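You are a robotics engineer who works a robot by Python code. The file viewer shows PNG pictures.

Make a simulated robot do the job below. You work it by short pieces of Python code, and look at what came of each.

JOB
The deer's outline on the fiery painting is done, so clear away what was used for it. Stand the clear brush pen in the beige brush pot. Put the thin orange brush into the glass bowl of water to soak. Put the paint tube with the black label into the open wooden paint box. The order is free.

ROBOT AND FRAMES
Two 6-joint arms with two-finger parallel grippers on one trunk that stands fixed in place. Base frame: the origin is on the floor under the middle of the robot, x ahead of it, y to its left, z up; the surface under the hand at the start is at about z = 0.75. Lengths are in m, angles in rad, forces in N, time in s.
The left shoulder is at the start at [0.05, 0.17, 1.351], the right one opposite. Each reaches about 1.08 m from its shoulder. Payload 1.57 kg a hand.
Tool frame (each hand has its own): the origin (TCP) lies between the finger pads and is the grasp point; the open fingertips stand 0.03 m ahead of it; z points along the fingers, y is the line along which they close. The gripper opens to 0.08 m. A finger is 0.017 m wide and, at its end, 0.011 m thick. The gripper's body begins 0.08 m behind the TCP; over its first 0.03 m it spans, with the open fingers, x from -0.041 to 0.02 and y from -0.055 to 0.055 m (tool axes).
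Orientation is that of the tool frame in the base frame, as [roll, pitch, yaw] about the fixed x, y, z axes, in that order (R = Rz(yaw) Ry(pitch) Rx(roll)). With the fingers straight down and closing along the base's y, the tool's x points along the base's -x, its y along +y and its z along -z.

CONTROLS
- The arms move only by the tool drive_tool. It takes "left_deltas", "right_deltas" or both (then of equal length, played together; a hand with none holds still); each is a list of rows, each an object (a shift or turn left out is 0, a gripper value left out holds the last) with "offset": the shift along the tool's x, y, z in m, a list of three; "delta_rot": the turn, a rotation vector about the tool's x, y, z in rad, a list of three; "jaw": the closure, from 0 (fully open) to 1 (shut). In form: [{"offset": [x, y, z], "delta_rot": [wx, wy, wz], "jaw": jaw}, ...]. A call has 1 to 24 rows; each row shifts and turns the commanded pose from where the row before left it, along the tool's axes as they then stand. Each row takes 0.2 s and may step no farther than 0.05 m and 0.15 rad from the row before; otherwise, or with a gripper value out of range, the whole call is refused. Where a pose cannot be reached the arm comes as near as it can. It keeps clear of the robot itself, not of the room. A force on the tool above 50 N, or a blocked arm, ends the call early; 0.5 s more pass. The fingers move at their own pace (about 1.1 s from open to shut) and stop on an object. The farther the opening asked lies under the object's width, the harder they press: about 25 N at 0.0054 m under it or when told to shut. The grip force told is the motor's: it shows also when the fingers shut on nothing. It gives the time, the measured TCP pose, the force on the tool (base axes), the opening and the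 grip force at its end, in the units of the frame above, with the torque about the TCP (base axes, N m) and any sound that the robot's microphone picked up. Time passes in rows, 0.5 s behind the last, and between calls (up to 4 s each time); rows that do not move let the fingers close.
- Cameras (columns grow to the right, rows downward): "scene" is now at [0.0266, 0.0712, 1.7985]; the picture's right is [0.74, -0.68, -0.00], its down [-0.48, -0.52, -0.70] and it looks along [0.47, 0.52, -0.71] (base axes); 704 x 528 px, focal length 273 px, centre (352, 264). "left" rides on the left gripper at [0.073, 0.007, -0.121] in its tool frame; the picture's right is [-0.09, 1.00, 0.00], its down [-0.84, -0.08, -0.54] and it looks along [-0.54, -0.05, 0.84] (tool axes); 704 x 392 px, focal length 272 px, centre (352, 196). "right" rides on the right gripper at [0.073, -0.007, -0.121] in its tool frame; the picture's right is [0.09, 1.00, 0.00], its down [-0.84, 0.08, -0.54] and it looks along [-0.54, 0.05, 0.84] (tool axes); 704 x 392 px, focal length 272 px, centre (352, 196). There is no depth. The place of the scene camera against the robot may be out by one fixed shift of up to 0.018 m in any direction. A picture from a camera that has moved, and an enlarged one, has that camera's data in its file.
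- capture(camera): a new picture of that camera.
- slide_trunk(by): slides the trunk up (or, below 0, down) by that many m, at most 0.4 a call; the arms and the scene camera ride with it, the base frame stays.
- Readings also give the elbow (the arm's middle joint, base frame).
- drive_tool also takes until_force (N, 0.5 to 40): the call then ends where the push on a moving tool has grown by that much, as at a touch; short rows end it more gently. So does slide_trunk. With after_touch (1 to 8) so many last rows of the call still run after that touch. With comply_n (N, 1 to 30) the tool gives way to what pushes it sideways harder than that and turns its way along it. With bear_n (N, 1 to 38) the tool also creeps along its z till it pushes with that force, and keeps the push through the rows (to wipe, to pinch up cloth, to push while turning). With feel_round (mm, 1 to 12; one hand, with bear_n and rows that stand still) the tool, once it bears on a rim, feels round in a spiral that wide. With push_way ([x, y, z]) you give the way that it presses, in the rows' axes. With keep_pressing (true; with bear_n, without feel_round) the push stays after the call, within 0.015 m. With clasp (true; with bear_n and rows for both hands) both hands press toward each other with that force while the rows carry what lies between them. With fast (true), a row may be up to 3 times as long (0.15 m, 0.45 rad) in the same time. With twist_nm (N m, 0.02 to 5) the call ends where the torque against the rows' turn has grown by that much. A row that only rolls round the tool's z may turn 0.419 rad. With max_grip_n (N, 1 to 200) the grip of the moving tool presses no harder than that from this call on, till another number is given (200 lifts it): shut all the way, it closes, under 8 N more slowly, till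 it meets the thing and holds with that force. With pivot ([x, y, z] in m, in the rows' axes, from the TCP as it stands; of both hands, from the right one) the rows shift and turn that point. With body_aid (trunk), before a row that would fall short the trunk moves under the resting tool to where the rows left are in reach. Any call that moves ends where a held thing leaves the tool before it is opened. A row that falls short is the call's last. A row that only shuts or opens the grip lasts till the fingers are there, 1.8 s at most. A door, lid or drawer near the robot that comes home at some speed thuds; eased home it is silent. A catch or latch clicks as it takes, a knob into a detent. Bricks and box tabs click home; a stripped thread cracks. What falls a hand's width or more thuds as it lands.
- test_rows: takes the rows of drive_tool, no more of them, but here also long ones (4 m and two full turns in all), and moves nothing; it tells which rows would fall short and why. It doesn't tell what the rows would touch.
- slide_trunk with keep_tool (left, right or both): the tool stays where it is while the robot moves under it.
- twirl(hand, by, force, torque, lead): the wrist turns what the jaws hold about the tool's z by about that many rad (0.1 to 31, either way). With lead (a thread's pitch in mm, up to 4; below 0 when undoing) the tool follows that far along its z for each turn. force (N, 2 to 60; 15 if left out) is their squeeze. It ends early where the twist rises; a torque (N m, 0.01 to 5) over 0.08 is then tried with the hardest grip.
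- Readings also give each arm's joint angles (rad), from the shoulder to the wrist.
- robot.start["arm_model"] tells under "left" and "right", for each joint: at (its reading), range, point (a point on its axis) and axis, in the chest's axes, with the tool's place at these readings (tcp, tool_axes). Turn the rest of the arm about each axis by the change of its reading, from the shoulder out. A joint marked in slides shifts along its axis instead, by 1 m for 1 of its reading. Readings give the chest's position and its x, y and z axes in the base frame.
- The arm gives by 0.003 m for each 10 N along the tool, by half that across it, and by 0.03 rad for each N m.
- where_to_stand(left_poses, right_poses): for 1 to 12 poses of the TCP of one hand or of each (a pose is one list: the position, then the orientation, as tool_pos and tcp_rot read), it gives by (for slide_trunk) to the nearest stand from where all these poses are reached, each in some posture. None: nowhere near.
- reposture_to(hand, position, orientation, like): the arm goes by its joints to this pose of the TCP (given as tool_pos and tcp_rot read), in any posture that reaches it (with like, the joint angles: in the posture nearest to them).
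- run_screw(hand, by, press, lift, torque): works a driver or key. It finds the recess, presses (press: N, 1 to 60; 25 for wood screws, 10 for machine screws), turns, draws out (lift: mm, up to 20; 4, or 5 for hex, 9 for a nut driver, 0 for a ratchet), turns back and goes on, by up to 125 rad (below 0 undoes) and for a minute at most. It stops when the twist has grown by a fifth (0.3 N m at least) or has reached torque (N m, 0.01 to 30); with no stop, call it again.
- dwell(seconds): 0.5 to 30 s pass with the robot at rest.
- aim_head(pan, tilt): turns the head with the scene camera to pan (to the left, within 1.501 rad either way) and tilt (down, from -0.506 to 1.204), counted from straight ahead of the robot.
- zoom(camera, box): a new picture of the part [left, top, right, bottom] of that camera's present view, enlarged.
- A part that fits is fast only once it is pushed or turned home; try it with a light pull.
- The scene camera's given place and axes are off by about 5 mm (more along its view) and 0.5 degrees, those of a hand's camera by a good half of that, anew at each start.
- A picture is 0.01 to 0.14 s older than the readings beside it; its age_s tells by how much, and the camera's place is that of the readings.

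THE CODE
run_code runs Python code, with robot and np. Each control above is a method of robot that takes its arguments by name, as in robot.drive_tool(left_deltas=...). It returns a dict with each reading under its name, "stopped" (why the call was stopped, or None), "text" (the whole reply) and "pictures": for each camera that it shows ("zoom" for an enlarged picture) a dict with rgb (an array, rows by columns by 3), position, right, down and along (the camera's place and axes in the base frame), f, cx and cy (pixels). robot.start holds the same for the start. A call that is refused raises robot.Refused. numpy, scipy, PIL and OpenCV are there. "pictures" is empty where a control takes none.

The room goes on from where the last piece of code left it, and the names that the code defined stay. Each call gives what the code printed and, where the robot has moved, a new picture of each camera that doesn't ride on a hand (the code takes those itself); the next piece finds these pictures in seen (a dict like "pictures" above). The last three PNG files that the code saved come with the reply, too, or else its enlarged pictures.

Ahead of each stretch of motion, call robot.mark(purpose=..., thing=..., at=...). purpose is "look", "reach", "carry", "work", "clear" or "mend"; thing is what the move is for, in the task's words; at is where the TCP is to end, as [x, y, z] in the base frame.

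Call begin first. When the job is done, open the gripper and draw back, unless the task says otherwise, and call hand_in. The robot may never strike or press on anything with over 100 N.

Request:
begin()

```text
The code runs in /workdir/runs/start0.
t: 0.0
left_tool_pos: [0.7931, 0.1716, 1.1298]
left_tcp_rot: [3.142, -0.002, 3.141]
left_wrist_force: [-0.1, -0.1, -0.3]
left_wrist_torque: [0.0, -0.01, -0.02]
left_finger_gap: 0.0801
left_gripper_force: 0.0
left_joint angles: [0.0, 0.0, 0.155, 0.187, 0.0, -1.571, 0.0]
left_elbow: [0.6933, 0.1688, 1.3493]
right_tool_pos: [0.7346, 0.0383, 1.1295]
right_tcp_rot: [3.141, 0.0, 3.141]
right_wrist_force: [0.2, -0.8, 0.3]
right_wrist_torque: [0.01, 0.02, -0.03]
right_finger_gap: 0.0801
right_gripper_force: 0.1
right_joint angles: [-0.295, 0.0, 0.14, 0.175, 0.0, -1.571, 0.295]
right_elbow: [0.6358, 0.0075, 1.3489]
trunk travel left (down, up): [-0.856, 0.114]
chest position: [0.0001, 0.0007, 1.3497]
chest axes: [[1.0, 0.0, -0.0008], [0.0, 1.0, -0.0003], [0.0008, 0.0003, 1.0]]
head pan, tilt: [0.827, 0.792]
at 0 s; pictures: scene
```

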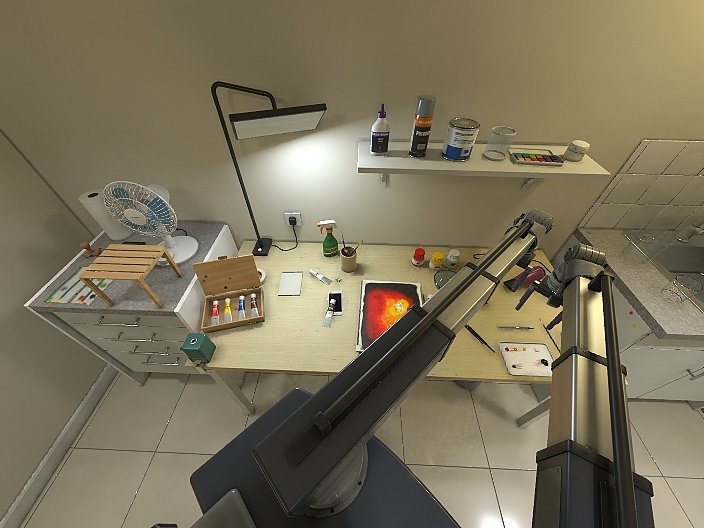

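```python
from PIL import Image
import json
def save(p,name):
    Image.fromarray(np.asarray(p['rgb']).astype(np.uint8)).save(name)
def show(p):
    print({k:(np.round(v,4).tolist() if not isinstance(v,str) else v) for k,v in p.items() if k!='rgb'})
print(robot.start.keys())
print(robot.start['arm_model'])
S0=robot.start['pictures']['scene']; show(S0)
z=robot.zoom(camera='scene',box=[180,210,400,375]); Z1=z['pictures']['zoom']; save(Z1,'z1.png'); show(Z1)
z=robot.zoom(camera='scene',box=[380,220,600,385]); Z2=z['pictures']['zoom']; save(Z2,'z2.png'); show(Z2)
```

```text
dict_keys(['stopped', 'text', 't', 'left_tool_pos', 'left_tcp_rot', 'left_wrist_force', 'left_wrist_torque', 'left_finger_gap', 'left_gripper_force', 'left_joint angles', 'left_elbow', 'right_tool_pos', 'right_tcp_rot', 'right_wrist_force', 'right_wrist_torque', 'right_finger_gap', 'right_gripper_force', 'right_joint angles', 'right_elbow', 'trunk travel left (down, up)', 'chest position', 'chest axes', 'head pan, tilt', 'pictures', 'arm_model'])
{'left': {'at': [0.0, 0.0, 0.15603, 0.18658, 0.0, -1.5708, 0.0], 'range': [[-1.8675, 1.8675], [0.0, 0.0], [0.0, 0.24435], [0.0, 0.24435], [-2.86234, 2.86234], [-2.00713, 2.00713], [-3.00197, 3.00197]], 'point': [[0.049, 0.1696, -0.1092], [0.0489, 0.1696, 0.0008], [0.4848, 0.1696, 0.0011], [0.6914, 0.1696, 0.0013], [0.6914, 0.1696, 0.0013], [0.7914, 0.1696, 0.0014], [0.7915, 0.1696, -0.0636]], 'axis': [[-0.0008, -0.0003, 1.0], [0.0, 0.0, 0.0], [1.0, 0.0, 0.0009], [1.0, 0.0, 0.0009], [-1.0, 0.0, -0.0009], [0.0, -1.0, -0.0003], [-0.0008, -0.0003, 1.0]], 'slides': [False, False, True, True, False, False, False], 'tcp': [0.7916, 0.1697, -0.2186], 'tool_axes': [[-1.0, 0.0, -0.0008], [0.0, 1.0, 0.0003], [0.0008, 0.0003, -1.0]]}, 'right': {'at': [-0.29514, 0.0, 0.13928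, 0.17506, 0.0, -1.5708, 0.29514], 'range': [[-1.8675, 1.8675], [0.0, 0.0], [0.0, 0.24435], [0.0, 0.24435], [-2.86234, 2.86234], [-2.00713, 2.00713], [-3.00197, 3.00197]], 'point': [[0.049, -0.1704, -0.1093], [0.0489, -0.1704, 0.0007], [0.45, -0.0485, 0.001], [0.6366, 0.0082, 0.0012], [0.6366, 0.0082, 0.0012], [0.7323, 0.0373, 0.0013], [0.7323, 0.0373, -0.0637]], 'axis': [[0.0008, 0.0003, -1.0], [0.0, 0.0, 0.0], [0.9568, 0.2908, 0.0009], [0.9568, 0.2908, 0.0009], [0.9568, 0.2908, 0.0009], [0.2908, -0.9568, 0.0], [0.0009, 0.0002, -1.0]], 'slides': [False, False, True, True, False, False, False], 'tcp': [0.7324, 0.0374, -0.2187], 'tool_axes': [[-1.0, 0.0, -0.0009], [0.0, 1.0, 0.0002], [0.0009, 0.0002, -1.0]]}}
{'position': [0.0266, 0.0712, 1.7985], 'right': [0.7359, -0.6771, -0.0004], 'down': [-0.4831, -0.5246, -0.701], 'along': [0.4744, 0.516, -0.7132], 'f': 273.1, 'cx': 352.0, 'cy': 264.0, 'age_s': 0.046}
{'position': [0.0266, 0.0712, 1.7985], 'right': [0.7359, -0.6771, -0.0004], 'down': [-0.4831, -0.5246, -0.701], 'along': [0.4744, 0.516, -0.7132], 'f': 873.9, 'cx': 550.4, 'cy': 172.8, 'age_s': 0.046}
{'position': [0.0266, 0.0712, 1.7985], 'right': [0.7359, -0.6771, -0.0004], 'down': [-0.4831, -0.5246, -0.701], 'along': [0.4744, 0.516, -0.7132], 'f': 873.9, 'cx': -89.6, 'cy': 140.8, 'age_s': 0.046}
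at 0 s; pictures: z1.png, z2.png
```

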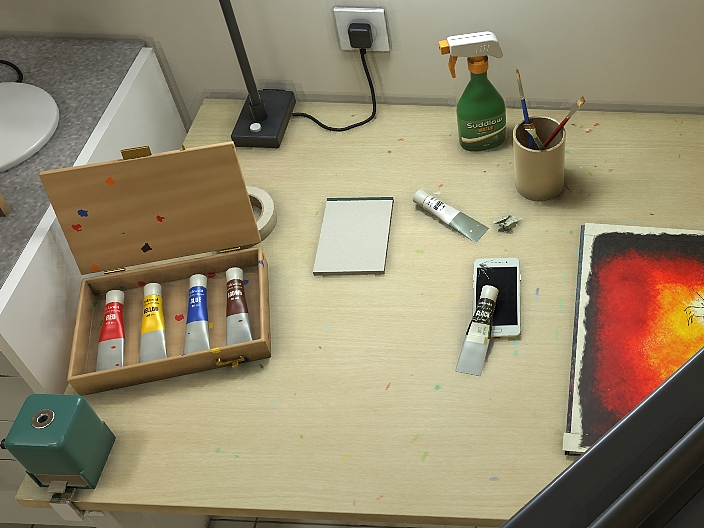

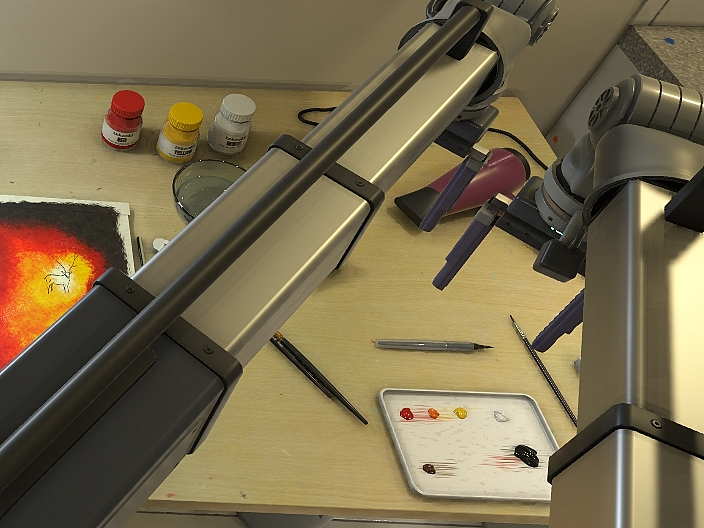

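```python
L0=robot.capture(camera='left')['pictures']['left']; save(L0,'l0.png'); show(L0)
R0=robot.capture(camera='right')['pictures']['right']; save(R0,'r0.png'); show(R0)
```

```text
{'position': [0.7198, 0.1762, 1.2517], 'right': [0.0917, 0.9958, 0.0001], 'down': [0.8376, -0.0772, 0.5408], 'along': [0.5385, -0.0495, -0.8412], 'f': 272.4, 'cx': 352.0, 'cy': 196.0, 'age_s': 0.056}
{'position': [0.6606, 0.0313, 1.2493], 'right': [-0.093, 0.9956, -0.001], 'down': [0.8364, 0.0787, 0.5425], 'along': [0.5402, 0.0497, -0.8401], 'f': 272.4, 'cx': 352.0, 'cy': 196.0, 'age_s': 0.048}
at 0 s; pictures: l0.png, r0.png
```

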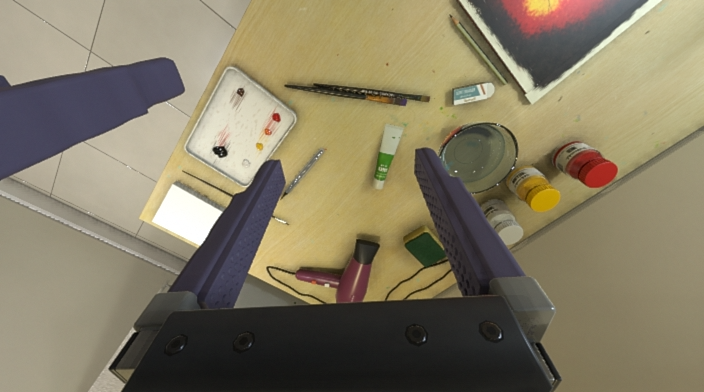

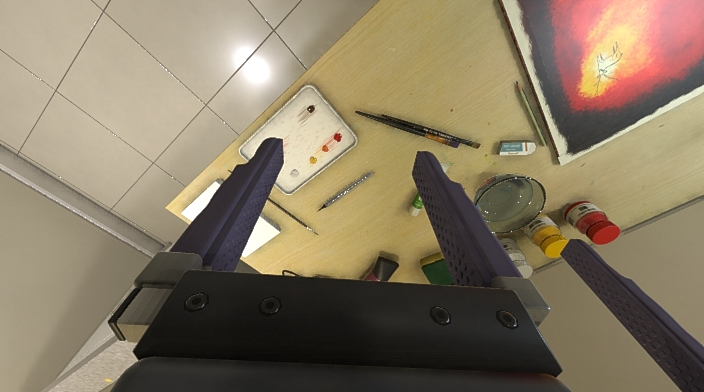

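```python
def zoom(cam,box,name):
    p=robot.zoom(camera=cam,box=box)['pictures']['zoom']; save(p,name); return p
LZ1=zoom('left',[275,50,445,145],'a.png')
RZ1=zoom('right',[345,90,495,174],'b.png')
LZ2=zoom('left',[170,130,340,235],'c.png')
```

```text
at 0 s; pictures: a.png, b.png, c.png
```

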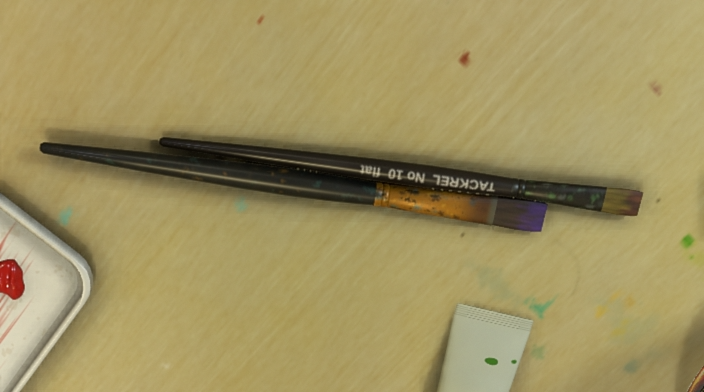

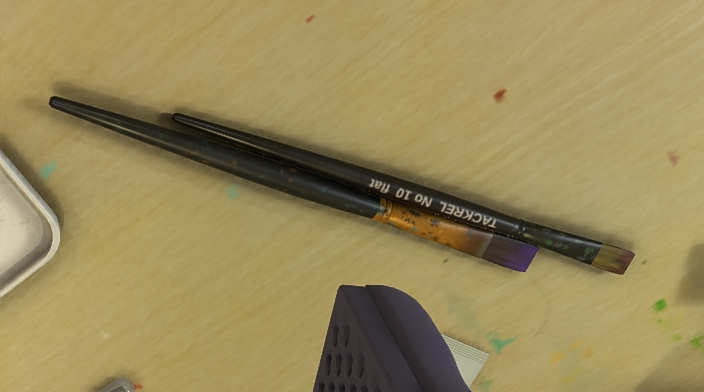

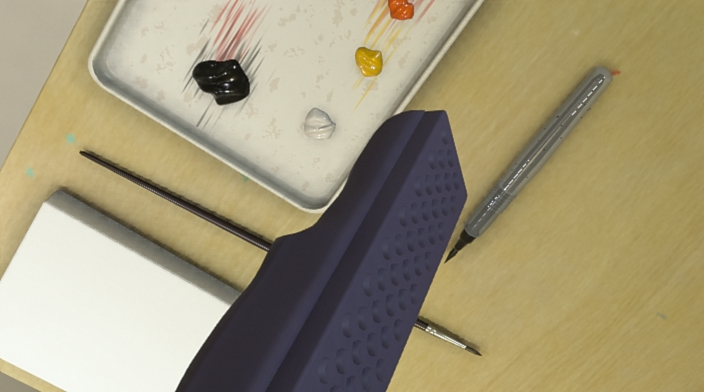

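```python
LZ3=zoom('left',[410,100,570,200],'a.png')
RZ2=zoom('right',[250,160,390,245],'b.png')
SZ3=zoom('scene',[305,225,385,285],'c.png')
```

```text
at 0 s; pictures: a.png, b.png, c.png
```

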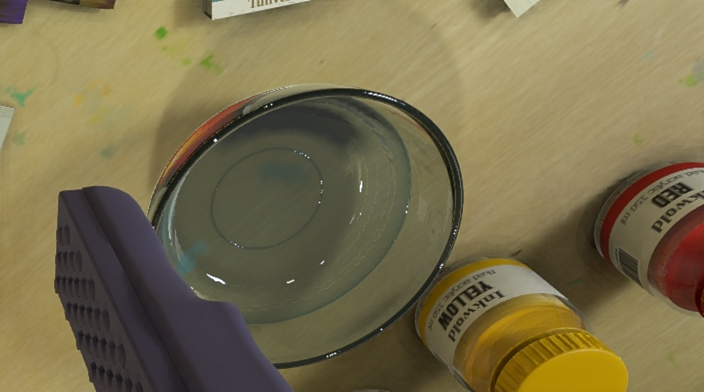

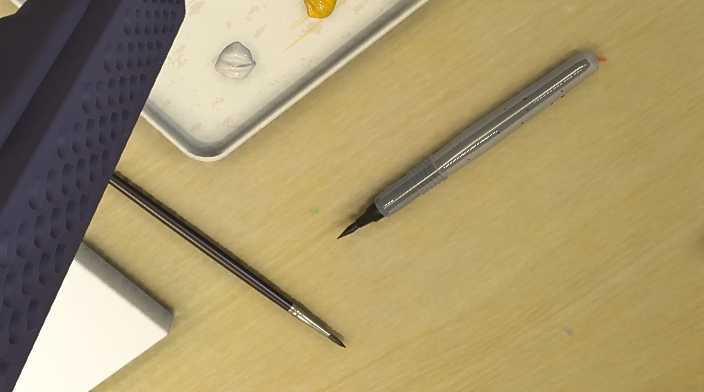

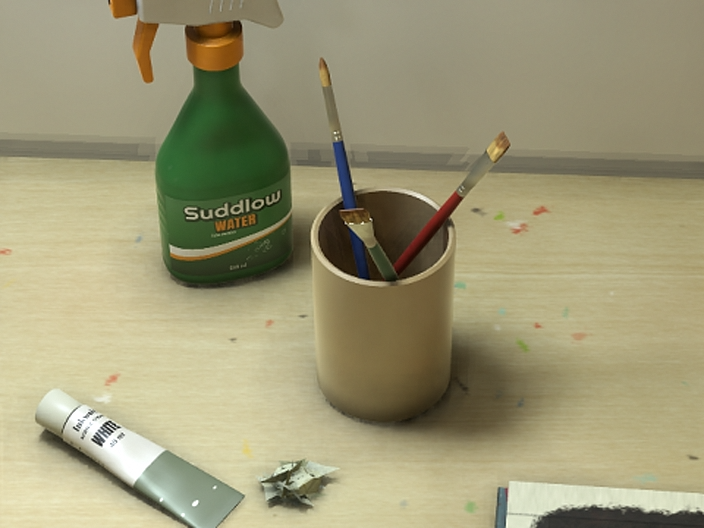

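```python
a=zoom('scene',[30,170,230,320],'a.png')
b=zoom('scene',[350,80,620,230],'b.png')
c=zoom('right',[440,0,704,200],'c.png')
```

```text
at 0 s; pictures: a.png, b.png, c.png
```

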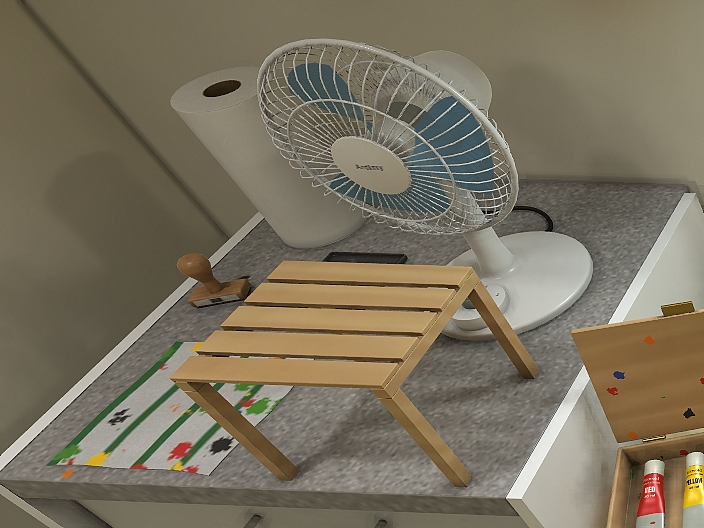

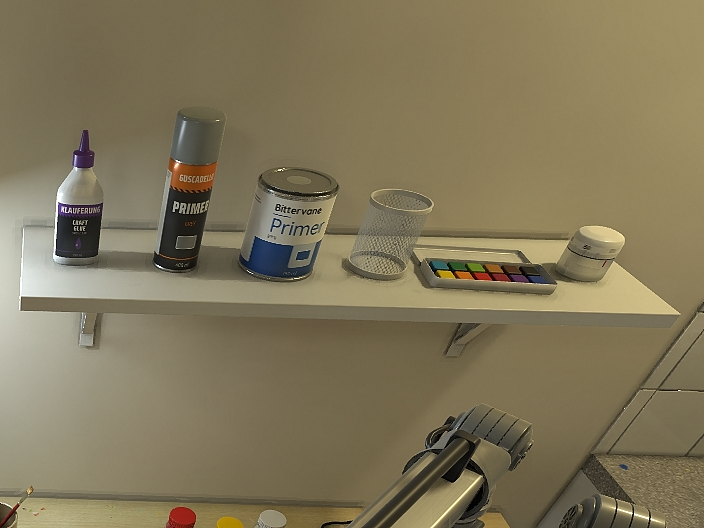

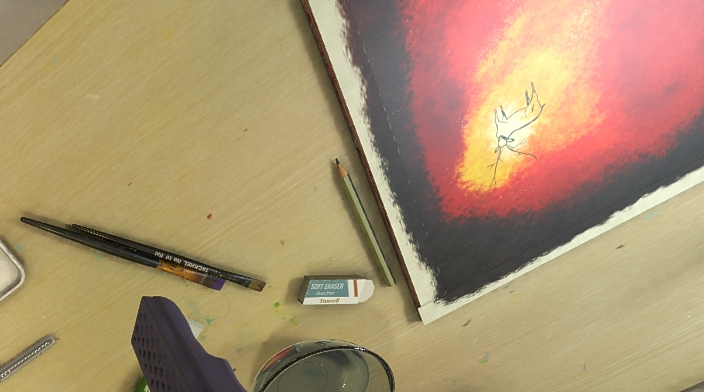

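```python
import cv2
def ray(p,u,v):
    d=np.array(p['along'])+np.array(p['right'])*(u-p['cx'])/p['f']+np.array(p['down'])*(v-p['cy'])/p['f']
    return np.array(p['position']),d/np.linalg.norm(d)
def onz(p,u,v,z=0.75):
    o,d=ray(p,u,v); return o+d*(z-o[2])/d[2]
def proj(p,X):
    X=np.asarray(X,float)-np.array(p['position'])
    zc=X@np.array(p['along'])
    return np.stack([p['cx']+p['f']*(X@np.array(p['right']))/zc,p['cy']+p['f']*(X@np.array(p['down']))/zc],-1)
def tri(*obs):
    A=np.zeros((3,3));b=np.zeros(3);rs=[]
    for p,u,v in obs:
        o,d=ray(p,u,v);M=np.eye(3)-np.outer(d,d);A+=M;b+=M@o;rs.append((o,M))
    X=np.linalg.solve(A,b)
    return X,[round(float(np.linalg.norm(M@(X-o))),4) for o,M in rs]
def ortho(p,x0,x1,y0,y1,res,z=0.75,grid=0.1):
    # image: up = +x, left = +y
    xs=np.arange(x1,x0,-res); ys=np.arange(y1,y0,-res)
    X,Y=np.meshgrid(xs,ys,indexing='ij')
    P=np.stack([X,Y,np.full_like(X,z)],-1)
    uv=proj(p,P).astype(np.float32)
    im=cv2.remap(np.asarray(p['rgb']).astype(np.uint8),uv[...,0],uv[...,1],cv2.INTER_CUBIC)
    im=np.ascontiguousarray(im)
    if grid:
        for gx in np.arange(np.ceil(x0/grid)*grid,x1,grid):
            r=int(round((x1-gx)/res)); ov=im.copy(); cv2.line(ov,(0,r),(im.shape[1],r),(0,255,255),1); im=cv2.addWeighted(ov,0.35,im,0.65,0); cv2.putText(im,'%.2f'%gx,(2,r-2),0,0.35,(255,255,255),1)
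        for gy in np.arange(np.ceil(y0/grid)*grid,y1,grid):
            c=int(round((y1-gy)/res)); ov=im.copy(); cv2.line(ov,(c,0),(c,im.shape[0]),(0,255,255),1); im=cv2.addWeighted(ov,0.35,im,0.65,0); cv2.putText(im,'%.2f'%gy,(c+2,10),0,0.35,(255,255,255),1)
    return im
for n,p in (('a',S0),('b',L0),('c',R0)):
    Image.fromarray(ortho(p,-0.3,1.4,-0.4,1.5,0.002)).save(n+'.png')
print(tri((LZ1,42,147),(RZ1,52,101),(Z2,366,423)))
print(tri((LZ2,447,262),(RZ2,338,238),(Z2,494,347)))
print(tri((LZ2,481,355),(RZ2,346,347),(Z2,511,316)))
```

```text
(array([0.79850444, 0.05646109, 0.76418055]), [0.0028, 0.0071, 0.0077])
(array([ 1.02301049, -0.00551454,  0.76797606]), [0.0027, 0.0085, 0.0067])
(array([ 1.09331277e+00, -9.93748369e-04,  7.65111931e-01]), [0.0027, 0.0077, 0.0065])
at 0 s; pictures: a.png, b.png, c.png
```

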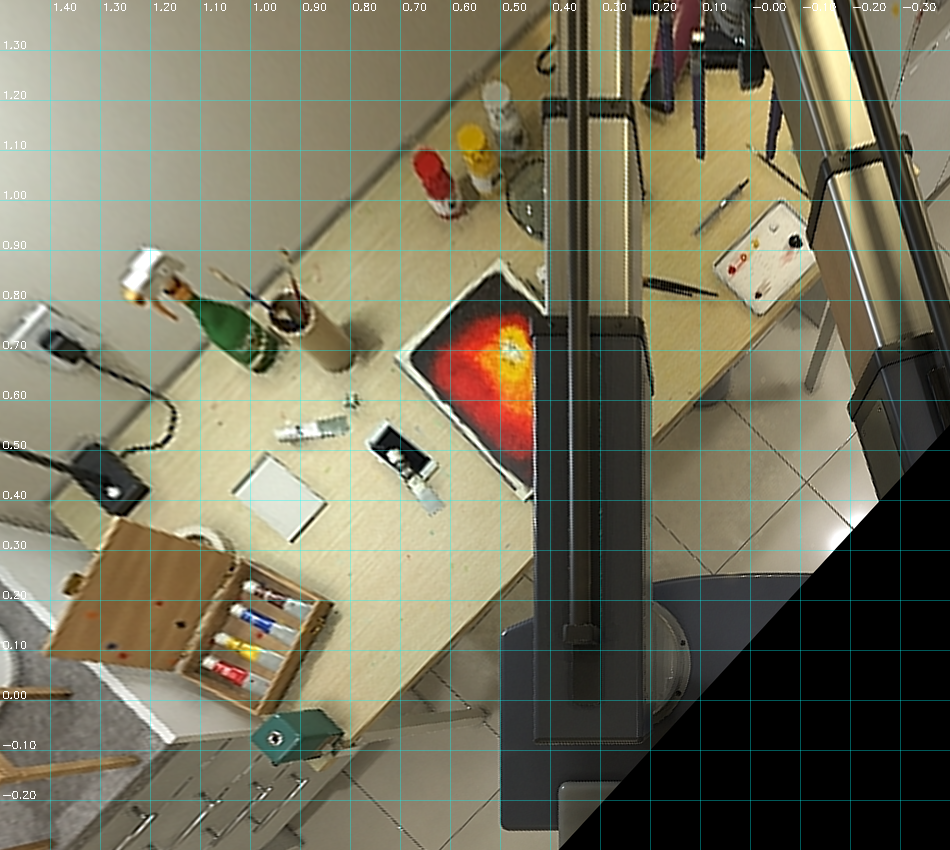

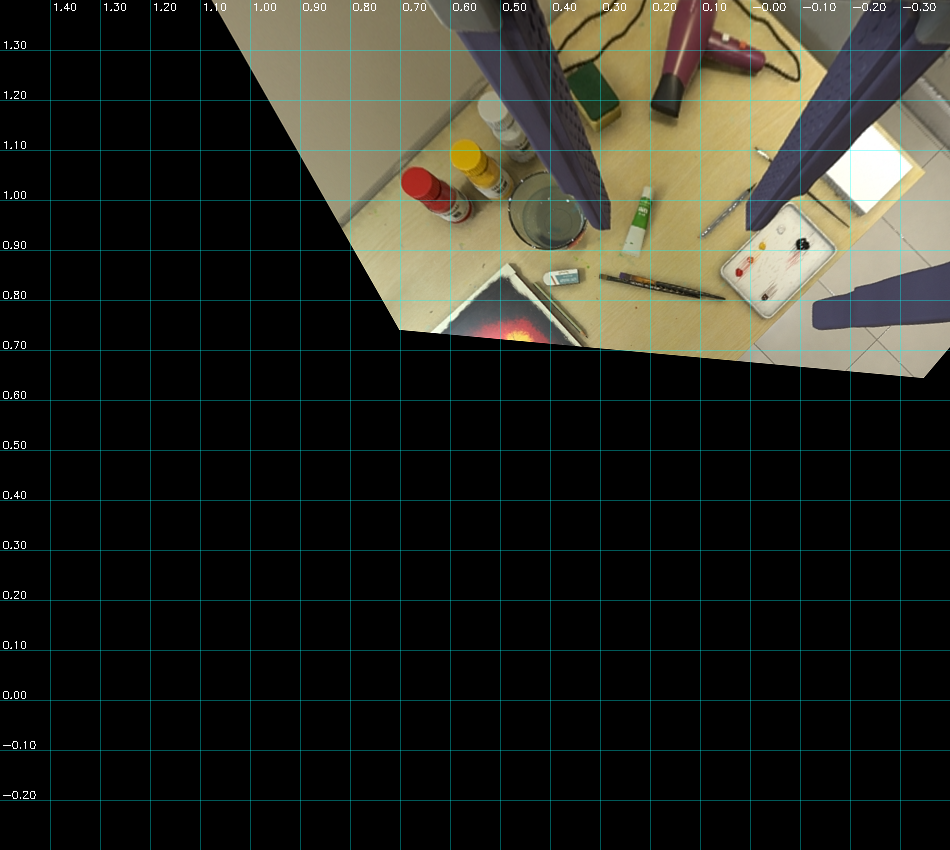

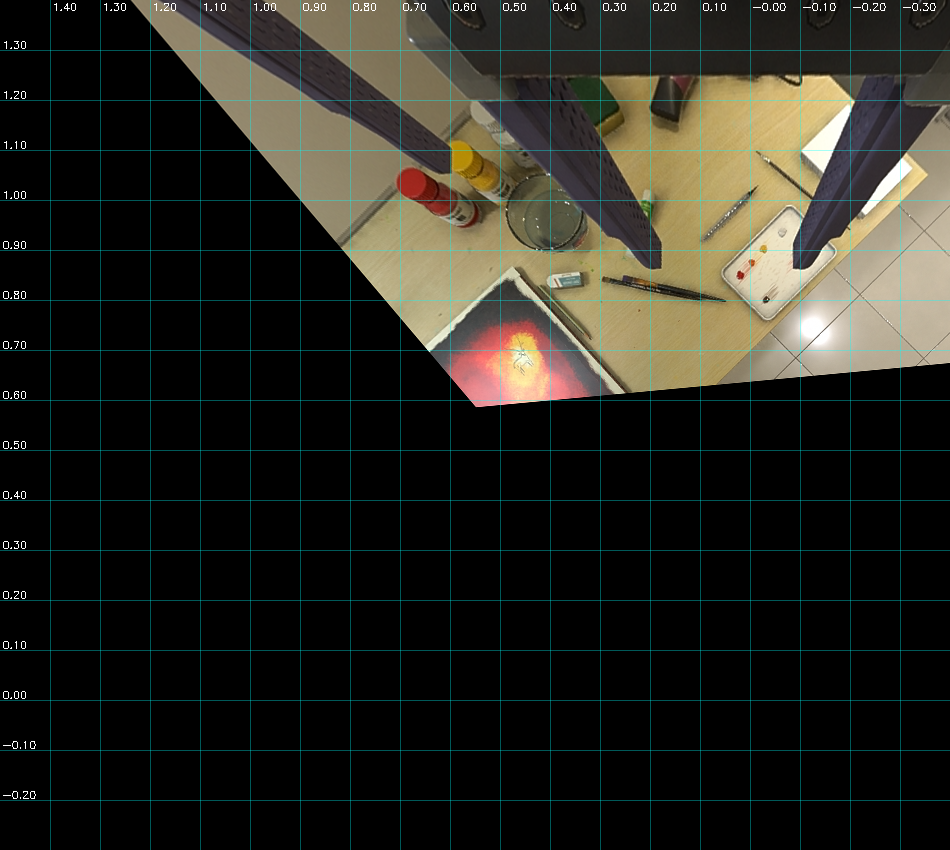

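```python
for dz in (0.01,0.02,0.03,0.05,0.08,0.15,-0.03,-0.06):
    r=robot.test_rows(left_deltas=[{'offset':[0,0,dz]}]); print(dz,r['text'])
print(r.keys())
print(robot.where_to_stand(left_poses=[[0.9,0.1,0.78,np.pi,0,np.pi]])['text'])
a=zoom('left',[270,135,345,205],'a.png'); PL=a
b=zoom('right',[305,160,385,220],'b.png'); PR=b
c=zoom('scene',[485,305,550,354],'c.png'); PS=c
```

```text
0.01 left hand would fall short: row 1 (row 1: the arm can't take that pose from this posture; short by 0.01 m and 0.0 rad; no clear posture reaches the last pose from here; with body_aid the robot looks for a place from which the rows are in reach)
0.02 left hand would fall short: row 1 (row 1: the arm can't take that pose from this posture; short by 0.02 m and 0.0 rad; no clear posture reaches the last pose from here; with body_aid the robot looks for a place from which the rows are in reach)
0.03 left hand would fall short: row 1 (row 1: the arm can't take that pose from this posture; short by 0.03 m and 0.0 rad; no clear posture reaches the last pose from here; with body_aid the robot looks for a place from which the rows are in reach)
0.05 left hand would fall short: row 1 (row 1: the arm can't take that pose from this posture; short by 0.049 m and 0.0 rad; the last pose is in reach with the trunk moved by -0.05 m; with body_aid the robot looks for a place from which the rows are in reach)
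0.08 left hand would fall short: row 1 (row 1: the arm can't take that pose from this posture; short by 0.079 m and 0.0 rad; no clear posture reaches the last pose from here; with body_aid the robot looks for a place from which the rows are in reach)
0.15 left hand would fall short: row 1 (row 1: the arm can't take that pose from this posture; short by 0.149 m and 0.0 rad; the last pose is in reach with the trunk moved by -0.15 m; with body_aid the robot looks for a place from which the rows are in reach)
-0.03 left hand would fall short: row 1 (row 1: the arm can't take that pose from this posture; short by 0.03 m and 0.0 rad; no clear posture reaches the last pose from here; it does with the tool turned by [-0.524, 0.0, 0.0] rad about the base axes; with body_aid the robot looks for a place from which the rows are in reach)
-0.06 left hand would fall short: row 1 (row 1: the arm can't take that pose from this posture; short by 0.06 m and 0.0 rad; no clear posture reaches the last pose from here; with body_aid the robot looks for a place from which the rows are in reach)
dict_keys(['stopped', 'text', 'left hand would fall short', 'pictures'])
by: None
at 0 s; pictures: scene, a.png, b.png, c.png
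```

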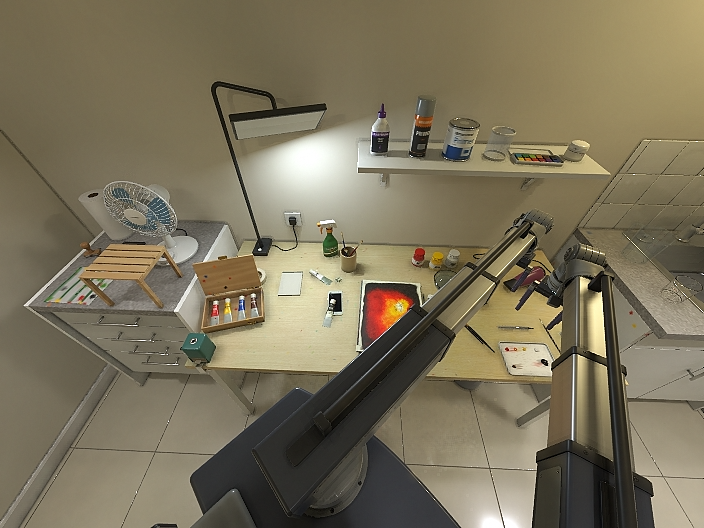

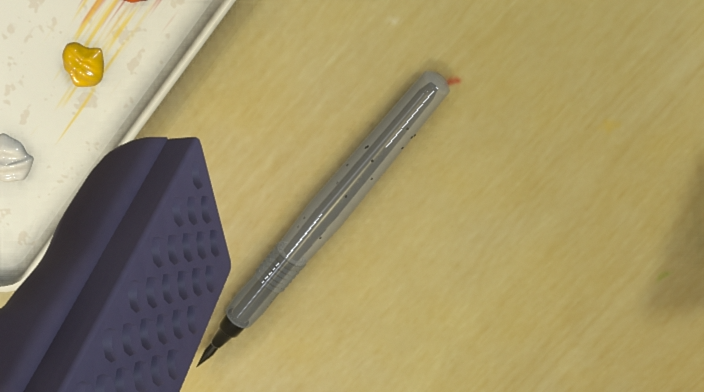

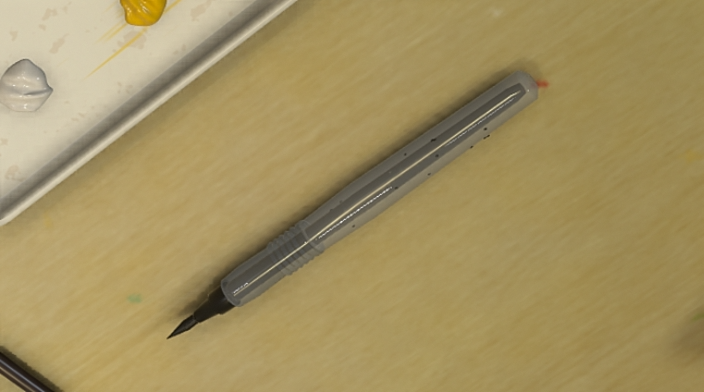

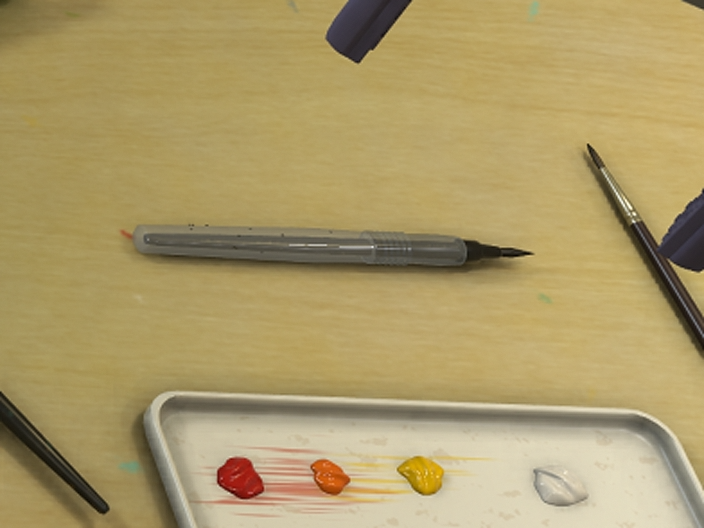

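```python
from scipy.spatial.transform import Rotation as Rot
print('speck',tri((PL,454,80),(PR,542,84),(PS,126,234)), tri((PL,454,80),(PR,542,84)))
for nm,o in dict(tip=((PL,197,366),(PR,167,339),(PS,533,253)),rear=((PL,438,75),(PR,532,79),(PS,135,239)),front=((PL,235,321),(PR,228,293),(PS,466,252))).items():
    print(nm,tri(*o),[np.round(onz(p,u,v,0.757),4) for p,u,v in o])
POT=zoom('scene',[325,228,375,278],'a.png')
TUBE=zoom('scene',[305,285,365,335],'b.png')
BOX=zoom('scene',[185,248,285,340],'c.png')
for p in (POT,TUBE,BOX): print(p['rgb'].shape)
```

```text
speck (array([0.9235894, 0.1073991, 0.7533567]), [0.0026, 0.0077, 0.0085]) (array([0.93308207, 0.10315542, 0.73047887]), [0.0021, 0.0021])
tip (array([ 1.02198156, -0.00581952,  0.76964196]), [0.0028, 0.0083, 0.0071]) [array([ 1.0333, -0.0107,  0.757 ]), array([ 1.0266, -0.0142,  0.757 ]), array([1.0356e+00, 3.0000e-04, 7.5700e-01])]
rear (array([0.91843727, 0.10326774, 0.76015252]), [0.0027, 0.0078, 0.0087]) [array([0.9219, 0.1008, 0.757 ]), array([0.9156, 0.0967, 0.757 ]), array([0.9239, 0.1119, 0.757 ])]
front (array([1.00399392, 0.01277522, 0.76772626]), [0.0034, 0.0082, 0.0067]) [array([1.0143, 0.0086, 0.757 ]), array([1.0055, 0.0058, 0.757 ]), array([1.0162, 0.0187, 0.757 ])]
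(528, 704, 3)
(528, 704, 3)
(528, 704, 3)
at 0 s; pictures: a.png, b.png, c.png
```

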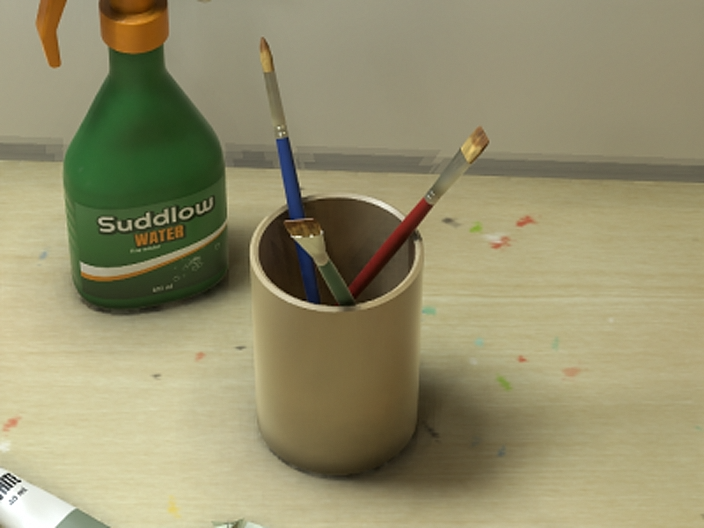

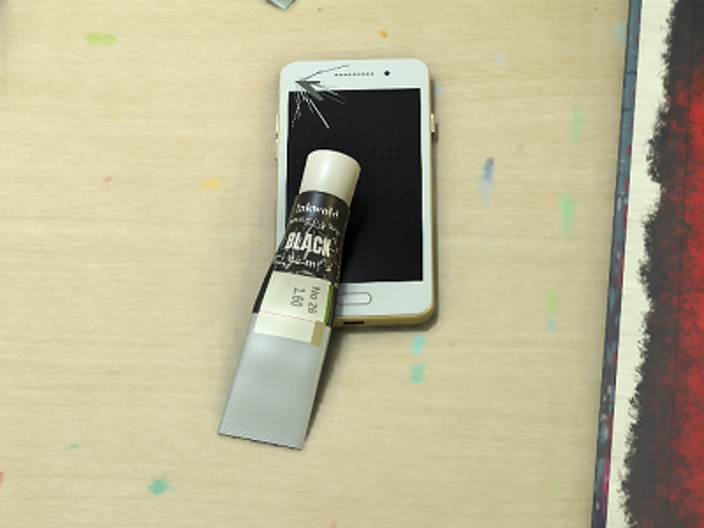

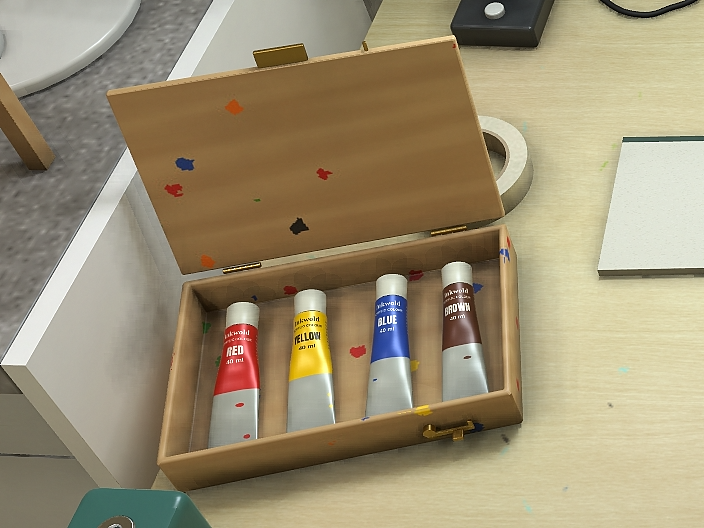

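```python
from scipy.optimize import least_squares
def circ_res(p,pts,c,z,r):
    return [np.linalg.norm(onz(p,u,v,z)[:2]-c)-r for u,v in pts]
rim=[(250,250),(424,255),(337,194),(338,312),(275,293),(400,295),(275,210),(398,210)]
bot=[(340,477),(285,462),(395,460),(262,435),(416,430)]
def f(x): return circ_res(POT,rim,x[:2],x[2],x[3])+circ_res(POT,bot,x[:2],0.752,x[3]-0.001)
s=least_squares(f,[0.7,0.85,0.85,0.04]);print(s.x,np.round(s.fun,4))
for nm,(u,v) in dict(blue=(290,203),red=(415,222),green=(345,300)).items(): print(nm,onz(POT,u,v,s.x[2]))
# kinematics
AM=robot.start['arm_model']
def fk_chest(h,q):
    m=AM[h]; T=np.eye(4)
    for i in range(7):
        d=q[i]-m['at'][i]; a=np.array(m['axis'][i],float); p=np.array(m['point'][i])
        if not a.any(): continue
        a/=np.linalg.norm(a); M=np.eye(4)
        if m['slides'][i]: M[:3,3]=a*d
        else:
            R=Rot.from_rotvec(a*d).as_matrix(); M[:3,:3]=R; M[:3,3]=p-R@p
        T=T@M
    E=np.eye(4); E[:3,:3]=np.array(m['tool_axes']).T; E[:3,3]=m['tcp']
    return T@E
st=robot.start
def chestT(r):
    C=np.eye(4); C[:3,:3]=np.array(r['chest axes']).T; C[:3,3]=r['chest position']; return C
for h in ('left','right'):
    T=chestT(st)@fk_chest(h,st[h+'_joint angles']); print(np.round(T,4), st[h+'_tool_pos'])
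print(np.round(np.array(AM['left']['tool_axes']),4))
a=zoom('scene',[480,190,640,310],'a.png')
b=zoom('scene',[400,330,704,528],'b.png')
```

```text
[0.69218152 0.82041196 0.86608351 0.04121598] [ 0.0001  0.0001 -0.0005  0.     -0.0008  0.0009  0.0007  0.      0.0001
  0.     -0.     -0.     -0.0007]
blue [0.69849196 0.86117872 0.86608351]
red [0.73355621 0.81041804 0.86608351]
green [0.67267034 0.79324335 0.86608351]
[[-1.0000e+00  0.0000e+00 -2.0000e-04  7.9090e-01]
 [-0.0000e+00  1.0000e+00  0.0000e+00  1.7030e-01]
 [ 2.0000e-04  0.0000e+00 -1.0000e+00  1.1304e+00]
 [ 0.0000e+00  0.0000e+00  0.0000e+00  1.0000e+00]] [0.7931, 0.1716, 1.1298]
[[-1.0000e+00  0.0000e+00 -1.0000e-04  7.3290e-01]
 [-0.0000e+00  1.0000e+00 -2.0000e-04  3.8100e-02]
 [ 1.0000e-04 -2.0000e-04 -1.0000e+00  1.1304e+00]
 [ 0.0000e+00  0.0000e+00  0.0000e+00  1.0000e+00]] [0.7346, 0.0383, 1.1295]
[[-1.e+00  0.e+00 -8.e-04]
 [ 0.e+00  1.e+00  3.e-04]
 [ 8.e-04  3.e-04 -1.e+00]]
at 0 s; pictures: a.png, b.png
```

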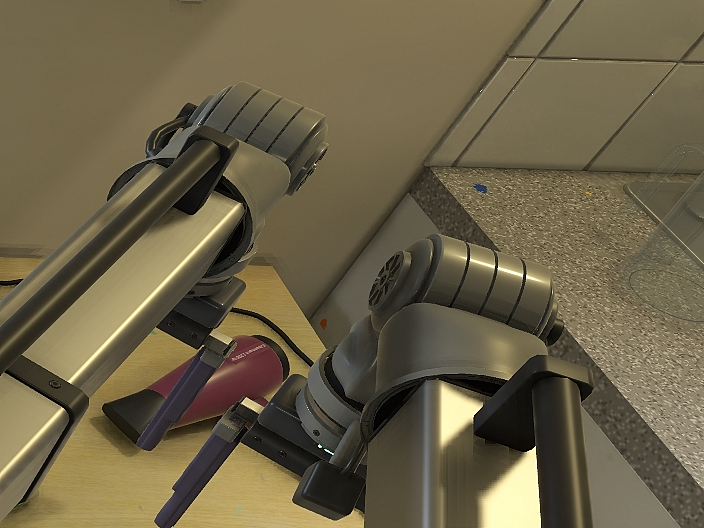

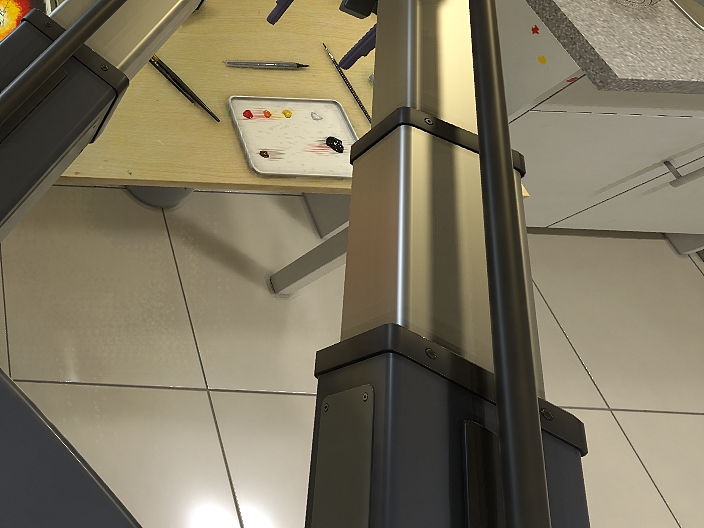

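```python
ST=dict(robot.start)
def upd(r):
    global ST
    ST=r; return r
def Tm(pos,rpy):
    T=np.eye(4); T[:3,:3]=Rot.from_euler('xyz',rpy).as_matrix(); T[:3,3]=pos; return T
def cur(h='left'): return Tm(ST[h+'_tool_pos'],ST[h+'_tcp_rot'])
def q7(v): return np.array([v[0],0,v[1]/2,v[1]/2,v[2],v[3],v[4]])
def q5(q): return np.array([q[0],q[2]+q[3],q[4],q[5],q[6]])
def fk(h,v,dz=0):
    T=chestT(ST)@fk_chest(h,q7(v)); T[2,3]+=dz; return T
def ik(h,T,seed):
    def f(x):
        A=fk(h,x[:5],x[5]); return np.r_[A[:3,3]-T[:3,3],0.2*Rot.from_matrix(A[:3,:3].T@T[:3,:3]).as_rotvec()]
    s=least_squares(f,np.r_[seed,0.0]); assert np.abs(s.fun).max()<1e-4,s.fun
    return s.x[:5],s.x[5]
def qnow(h='left'): return q5(ST[h+'_joint angles'])
def ease(n,a=0.25):
    t=(np.arange(n)+0.5)/n; v=np.minimum(1,np.minimum(t,1-t)/a); v=np.sin(v*np.pi/2); return np.r_[0,np.cumsum(v)/v.sum()]
def rows_from(Ts,jaws=None):
    rows=[]
    for i in range(1,len(Ts)):
        D=np.linalg.inv(Ts[i-1])@Ts[i]
        r={'offset':D[:3,3].tolist(),'delta_rot':Rot.from_matrix(D[:3,:3]).as_rotvec().tolist()}
        if jaws is not None: r['jaw']=float(jaws[i])
        rows.append(r)
    return rows
def stepmax(rows): return max(np.linalg.norm(r['offset']) for r in rows),max(np.linalg.norm(r['delta_rot']) for r in rows)
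def jrows(h,qa,qb,n,j0=None,j1=None,a=0.25):
    s=ease(n,a); Ts=[fk(h,qa+(qb-qa)*k) for k in s]
    return rows_from(Ts,None if j0 is None else j0+(j1-j0)*s)
def frame(x,z,p):
    z=np.array(z,float);z/=np.linalg.norm(z);x=np.array(x,float);x-=z*(x@z);x/=np.linalg.norm(x)
    T=np.eye(4);T[:3,0]=x;T[:3,1]=np.cross(z,x);T[:3,2]=z;T[:3,3]=p;return T
ez=np.array([0,0,1.])
def rep(r):
    upd(r); print('stopped',r['stopped'],'t',r['t'],'L',r['left_tool_pos'],r['left_tcp_rot'],'F',r['left_wrist_force'],'gap',r['left_finger_gap'],'grip',r['left_gripper_force'],'q',r['left_joint angles'],'R',r['right_tool_pos'],'chest',r['chest position'])
    for ln in r['text'].split('\n'):
        if not any(ln.startswith(k) for k in ('left_','right_','t:','chest','head','trunk travel')): print('  ',ln)
    return r
rear=np.array([0.921,0.101,0.757]); tip=np.array([1.032,-0.010,0.757]); d=(tip-rear)/np.linalg.norm(tip-rear)
t=np.radians(21.5); P=rear+0.10*d
zt=np.sin(t)*d-np.cos(t)*ez
G=frame(d,zt,P-0.0268*zt)
qg,dzg=ik('left',G,[-0.08,0.48,0.2,-1.3,2.4]); print(qg,dzg,G[:3,3])
qr=np.array([0.05,0.08,0,-1.571,0.0]); print(fk('right',qr)[:3,3])
LR=jrows('left',qnow(),qg,22,0,0.5,a=0.18); RR=jrows('right',qnow('right'),qr,14)+[{'offset':[0,0,0]}]*8
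print(stepmax(LR),stepmax(RR[:14]))
print(robot.test_rows(left_deltas=LR,right_deltas=RR)['text'])
```

```text
[-0.0862537   0.48211317  0.24826871 -1.28646376  2.40675764] -0.3638290503825282 [0.98476531 0.03723469 0.78193519]
[ 0.52820994 -0.19367596  1.13039179]
(np.float64(0.012343837562930034), np.float64(0.12593774175254727)) (np.float64(0.028652561042501114), np.float64(0.004350114094543859))
left hand would fall short: row 20, 21 (row 20: joint 2, 3 at its end (1 is at the shoulder); short by 0.006 m and 0.052 rad; no clear posture reaches the last pose from here; with body_aid the robot looks for a place from which the rows are in reach)
at 0 s; pictures: scene
```

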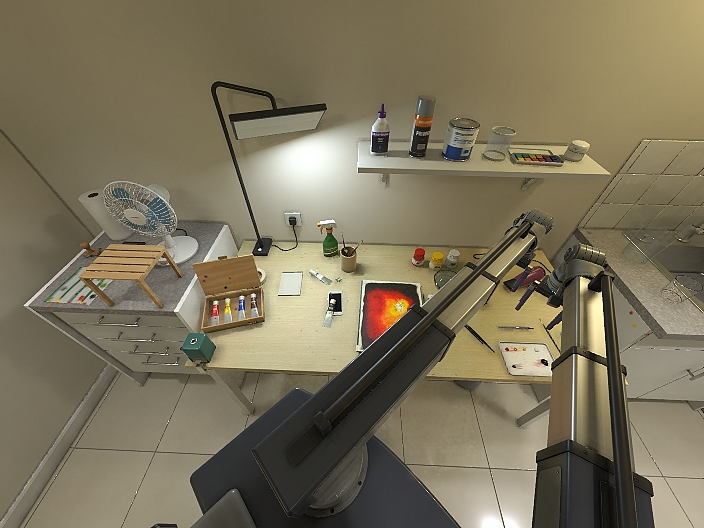

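```python
for e in (0.45,0.46,0.465,0.47,0.475,0.48,0.485):
    q=qg.copy(); q[1]=e
    print(e,robot.test_rows(left_deltas=jrows('left',qnow(),q,22,a=0.18))['text'][:200])
for e in (0.46,0.47,0.48,0.49,0.5,0.52):
    q=qnow().copy(); q[1]=e
    print(e,robot.test_rows(left_deltas=jrows('left',qnow(),q,8,a=0.18))['text'][:200])
```

```text
0.45 every row is in reach
0.46 every row is in reach
0.465 every row is in reach
0.47 every row is in reach
0.475 every row is in reach
0.48 left hand would fall short: row 21 (row 21: joint 2, 3 at its end (1 is at the shoulder); short by 0.008 m and 0.07 rad; no clear posture reaches the last pose from here; with body_aid the robot looks
0.485 left hand would fall short: row 20, 22 (row 20: joint 2, 3 at its end (1 is at the shoulder); short by 0.011 m and 0.105 rad; no clear posture reaches the last pose from here; with body_aid the robot 
0.46 every row is in reach
0.47 every row is in reach
0.48 left hand would fall short: row 8 (row 8: joint 2, 3 at its end (1 is at the shoulder); short by 0.008 m and 0.0 rad; no clear posture reaches the last pose from here; with body_aid the robot looks fo
0.49 left hand would fall short: row 7, 8 (row 7: joint 2, 3 at its end (1 is at the shoulder); short by 0.007 m and 0.0 rad; no clear posture reaches the last pose from here; with body_aid the robot looks
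0.5 left hand would fall short: row 7, 8 (row 7: joint 2, 3 at its end (1 is at the shoulder); short by 0.017 m and 0.0 rad; no clear posture reaches the last pose from here; with body_aid the robot looks
0.52 left hand would fall short: row 6, 7, 8 (row 6: joint 2, 3 at its end (1 is at the shoulder); short by 0.008 m and 0.0 rad; no clear posture reaches the last pose from here; with body_aid the robot lo
at 0 s; pictures: scene
```

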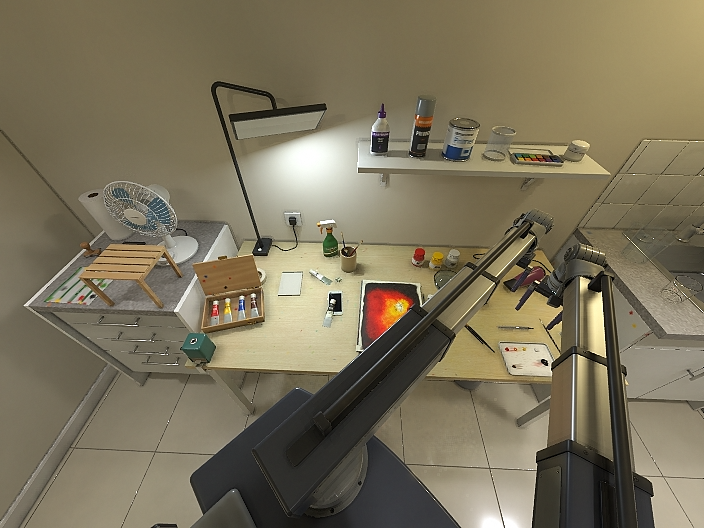

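```python
t=np.radians(25.5); P=rear+0.104*d
zt=np.sin(t)*d-np.cos(t)*ez
G=frame(d,zt,P-0.0268*zt)
qg,dzg=ik('left',G,[-0.08,0.48,0.2,-1.3,2.4]); print(qg,dzg,G[:3,3])
qr=np.array([0.0,0.07,0,-1.571,0.0])
LR=jrows('left',qnow(),qg,22,0,0.55,a=0.18); RR=jrows('right',qnow('right'),qr,14)+[{'offset':[0,0,0]}]*8
tr=robot.test_rows(left_deltas=LR,right_deltas=RR)['text']; print(tr)
if 'every row' in tr:
    robot.mark(purpose='reach',thing='clear brush pen',at=G[:3,3].tolist())
    r=rep(robot.drive_tool(left_deltas=LR,right_deltas=RR))
    L1=robot.capture(camera='left')['pictures']['left']; save(L1,'a.png')
    R1=robot.capture(camera='right')['pictures']['right']; save(R1,'b.png')
    print(fk('left',qg)[:3,3])
```

```text
[-0.07755987  0.47311774  0.30071042 -1.23757401  2.38284002] -0.37070148577003176 [0.98638072 0.03561928 0.78118929]
every row is in reach
stopped None t 5.3 L [0.9888, 0.0366, 1.1512] [3.14, -0.448, -0.779] F [0.2, 0.9, 1.1] gap 0.0359 grip 0.1 q [-0.077, 0.0, 0.234, 0.237, 0.302, -1.236, 2.386] R [0.5198, -0.1702, 1.1306] chest [-0.0, 0.0002, 1.3497]
   left joints allow a turn about the tool's z of: [5.236, -0.524]
   right joints allow a turn about the tool's z of: [2.967, -2.967]
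[0.98630042 0.03519808 1.15200341]
at 5 s; pictures: scene, a.png, b.png
```

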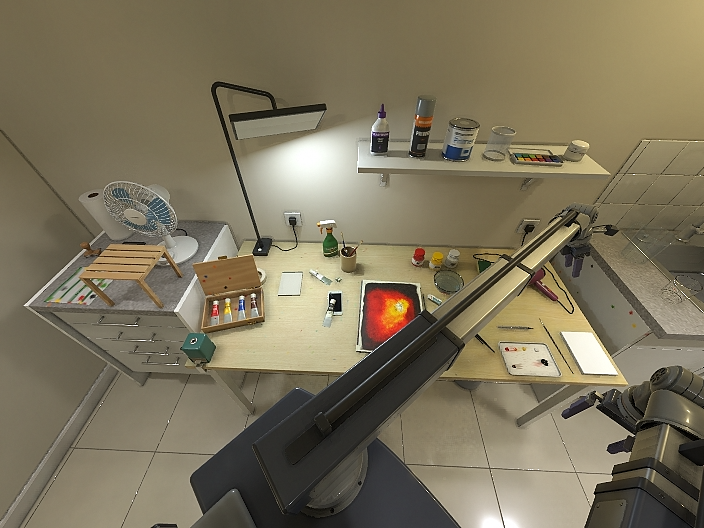

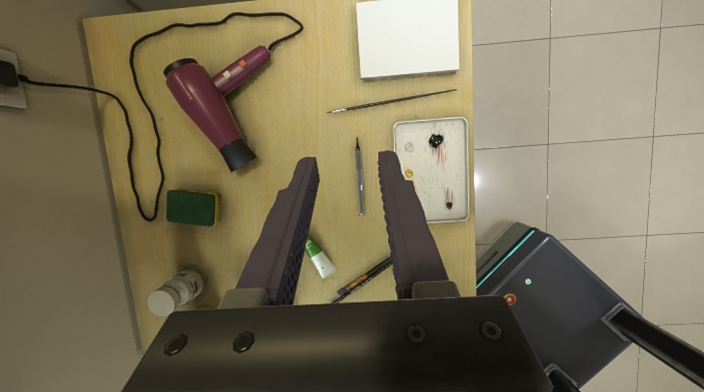

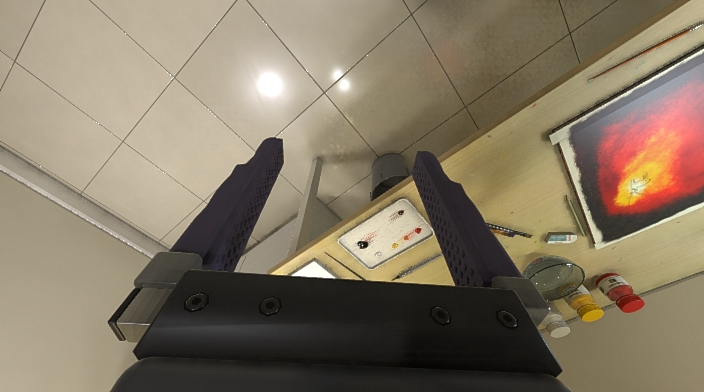

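```python
S1=seen['scene']
OB1=zoom('right',[574,10,704,90],'a.png')
BW1=zoom('scene',[422,258,478,306],'b.png')
PL1=zoom('left',[290,130,430,222],'c.png')
BWR1=zoom('right',[505,240,605,310],'x.png')
Image.open('c.png').save('c.png')
```

```text
at 5 s; pictures: b.png, x.png, c.png
```

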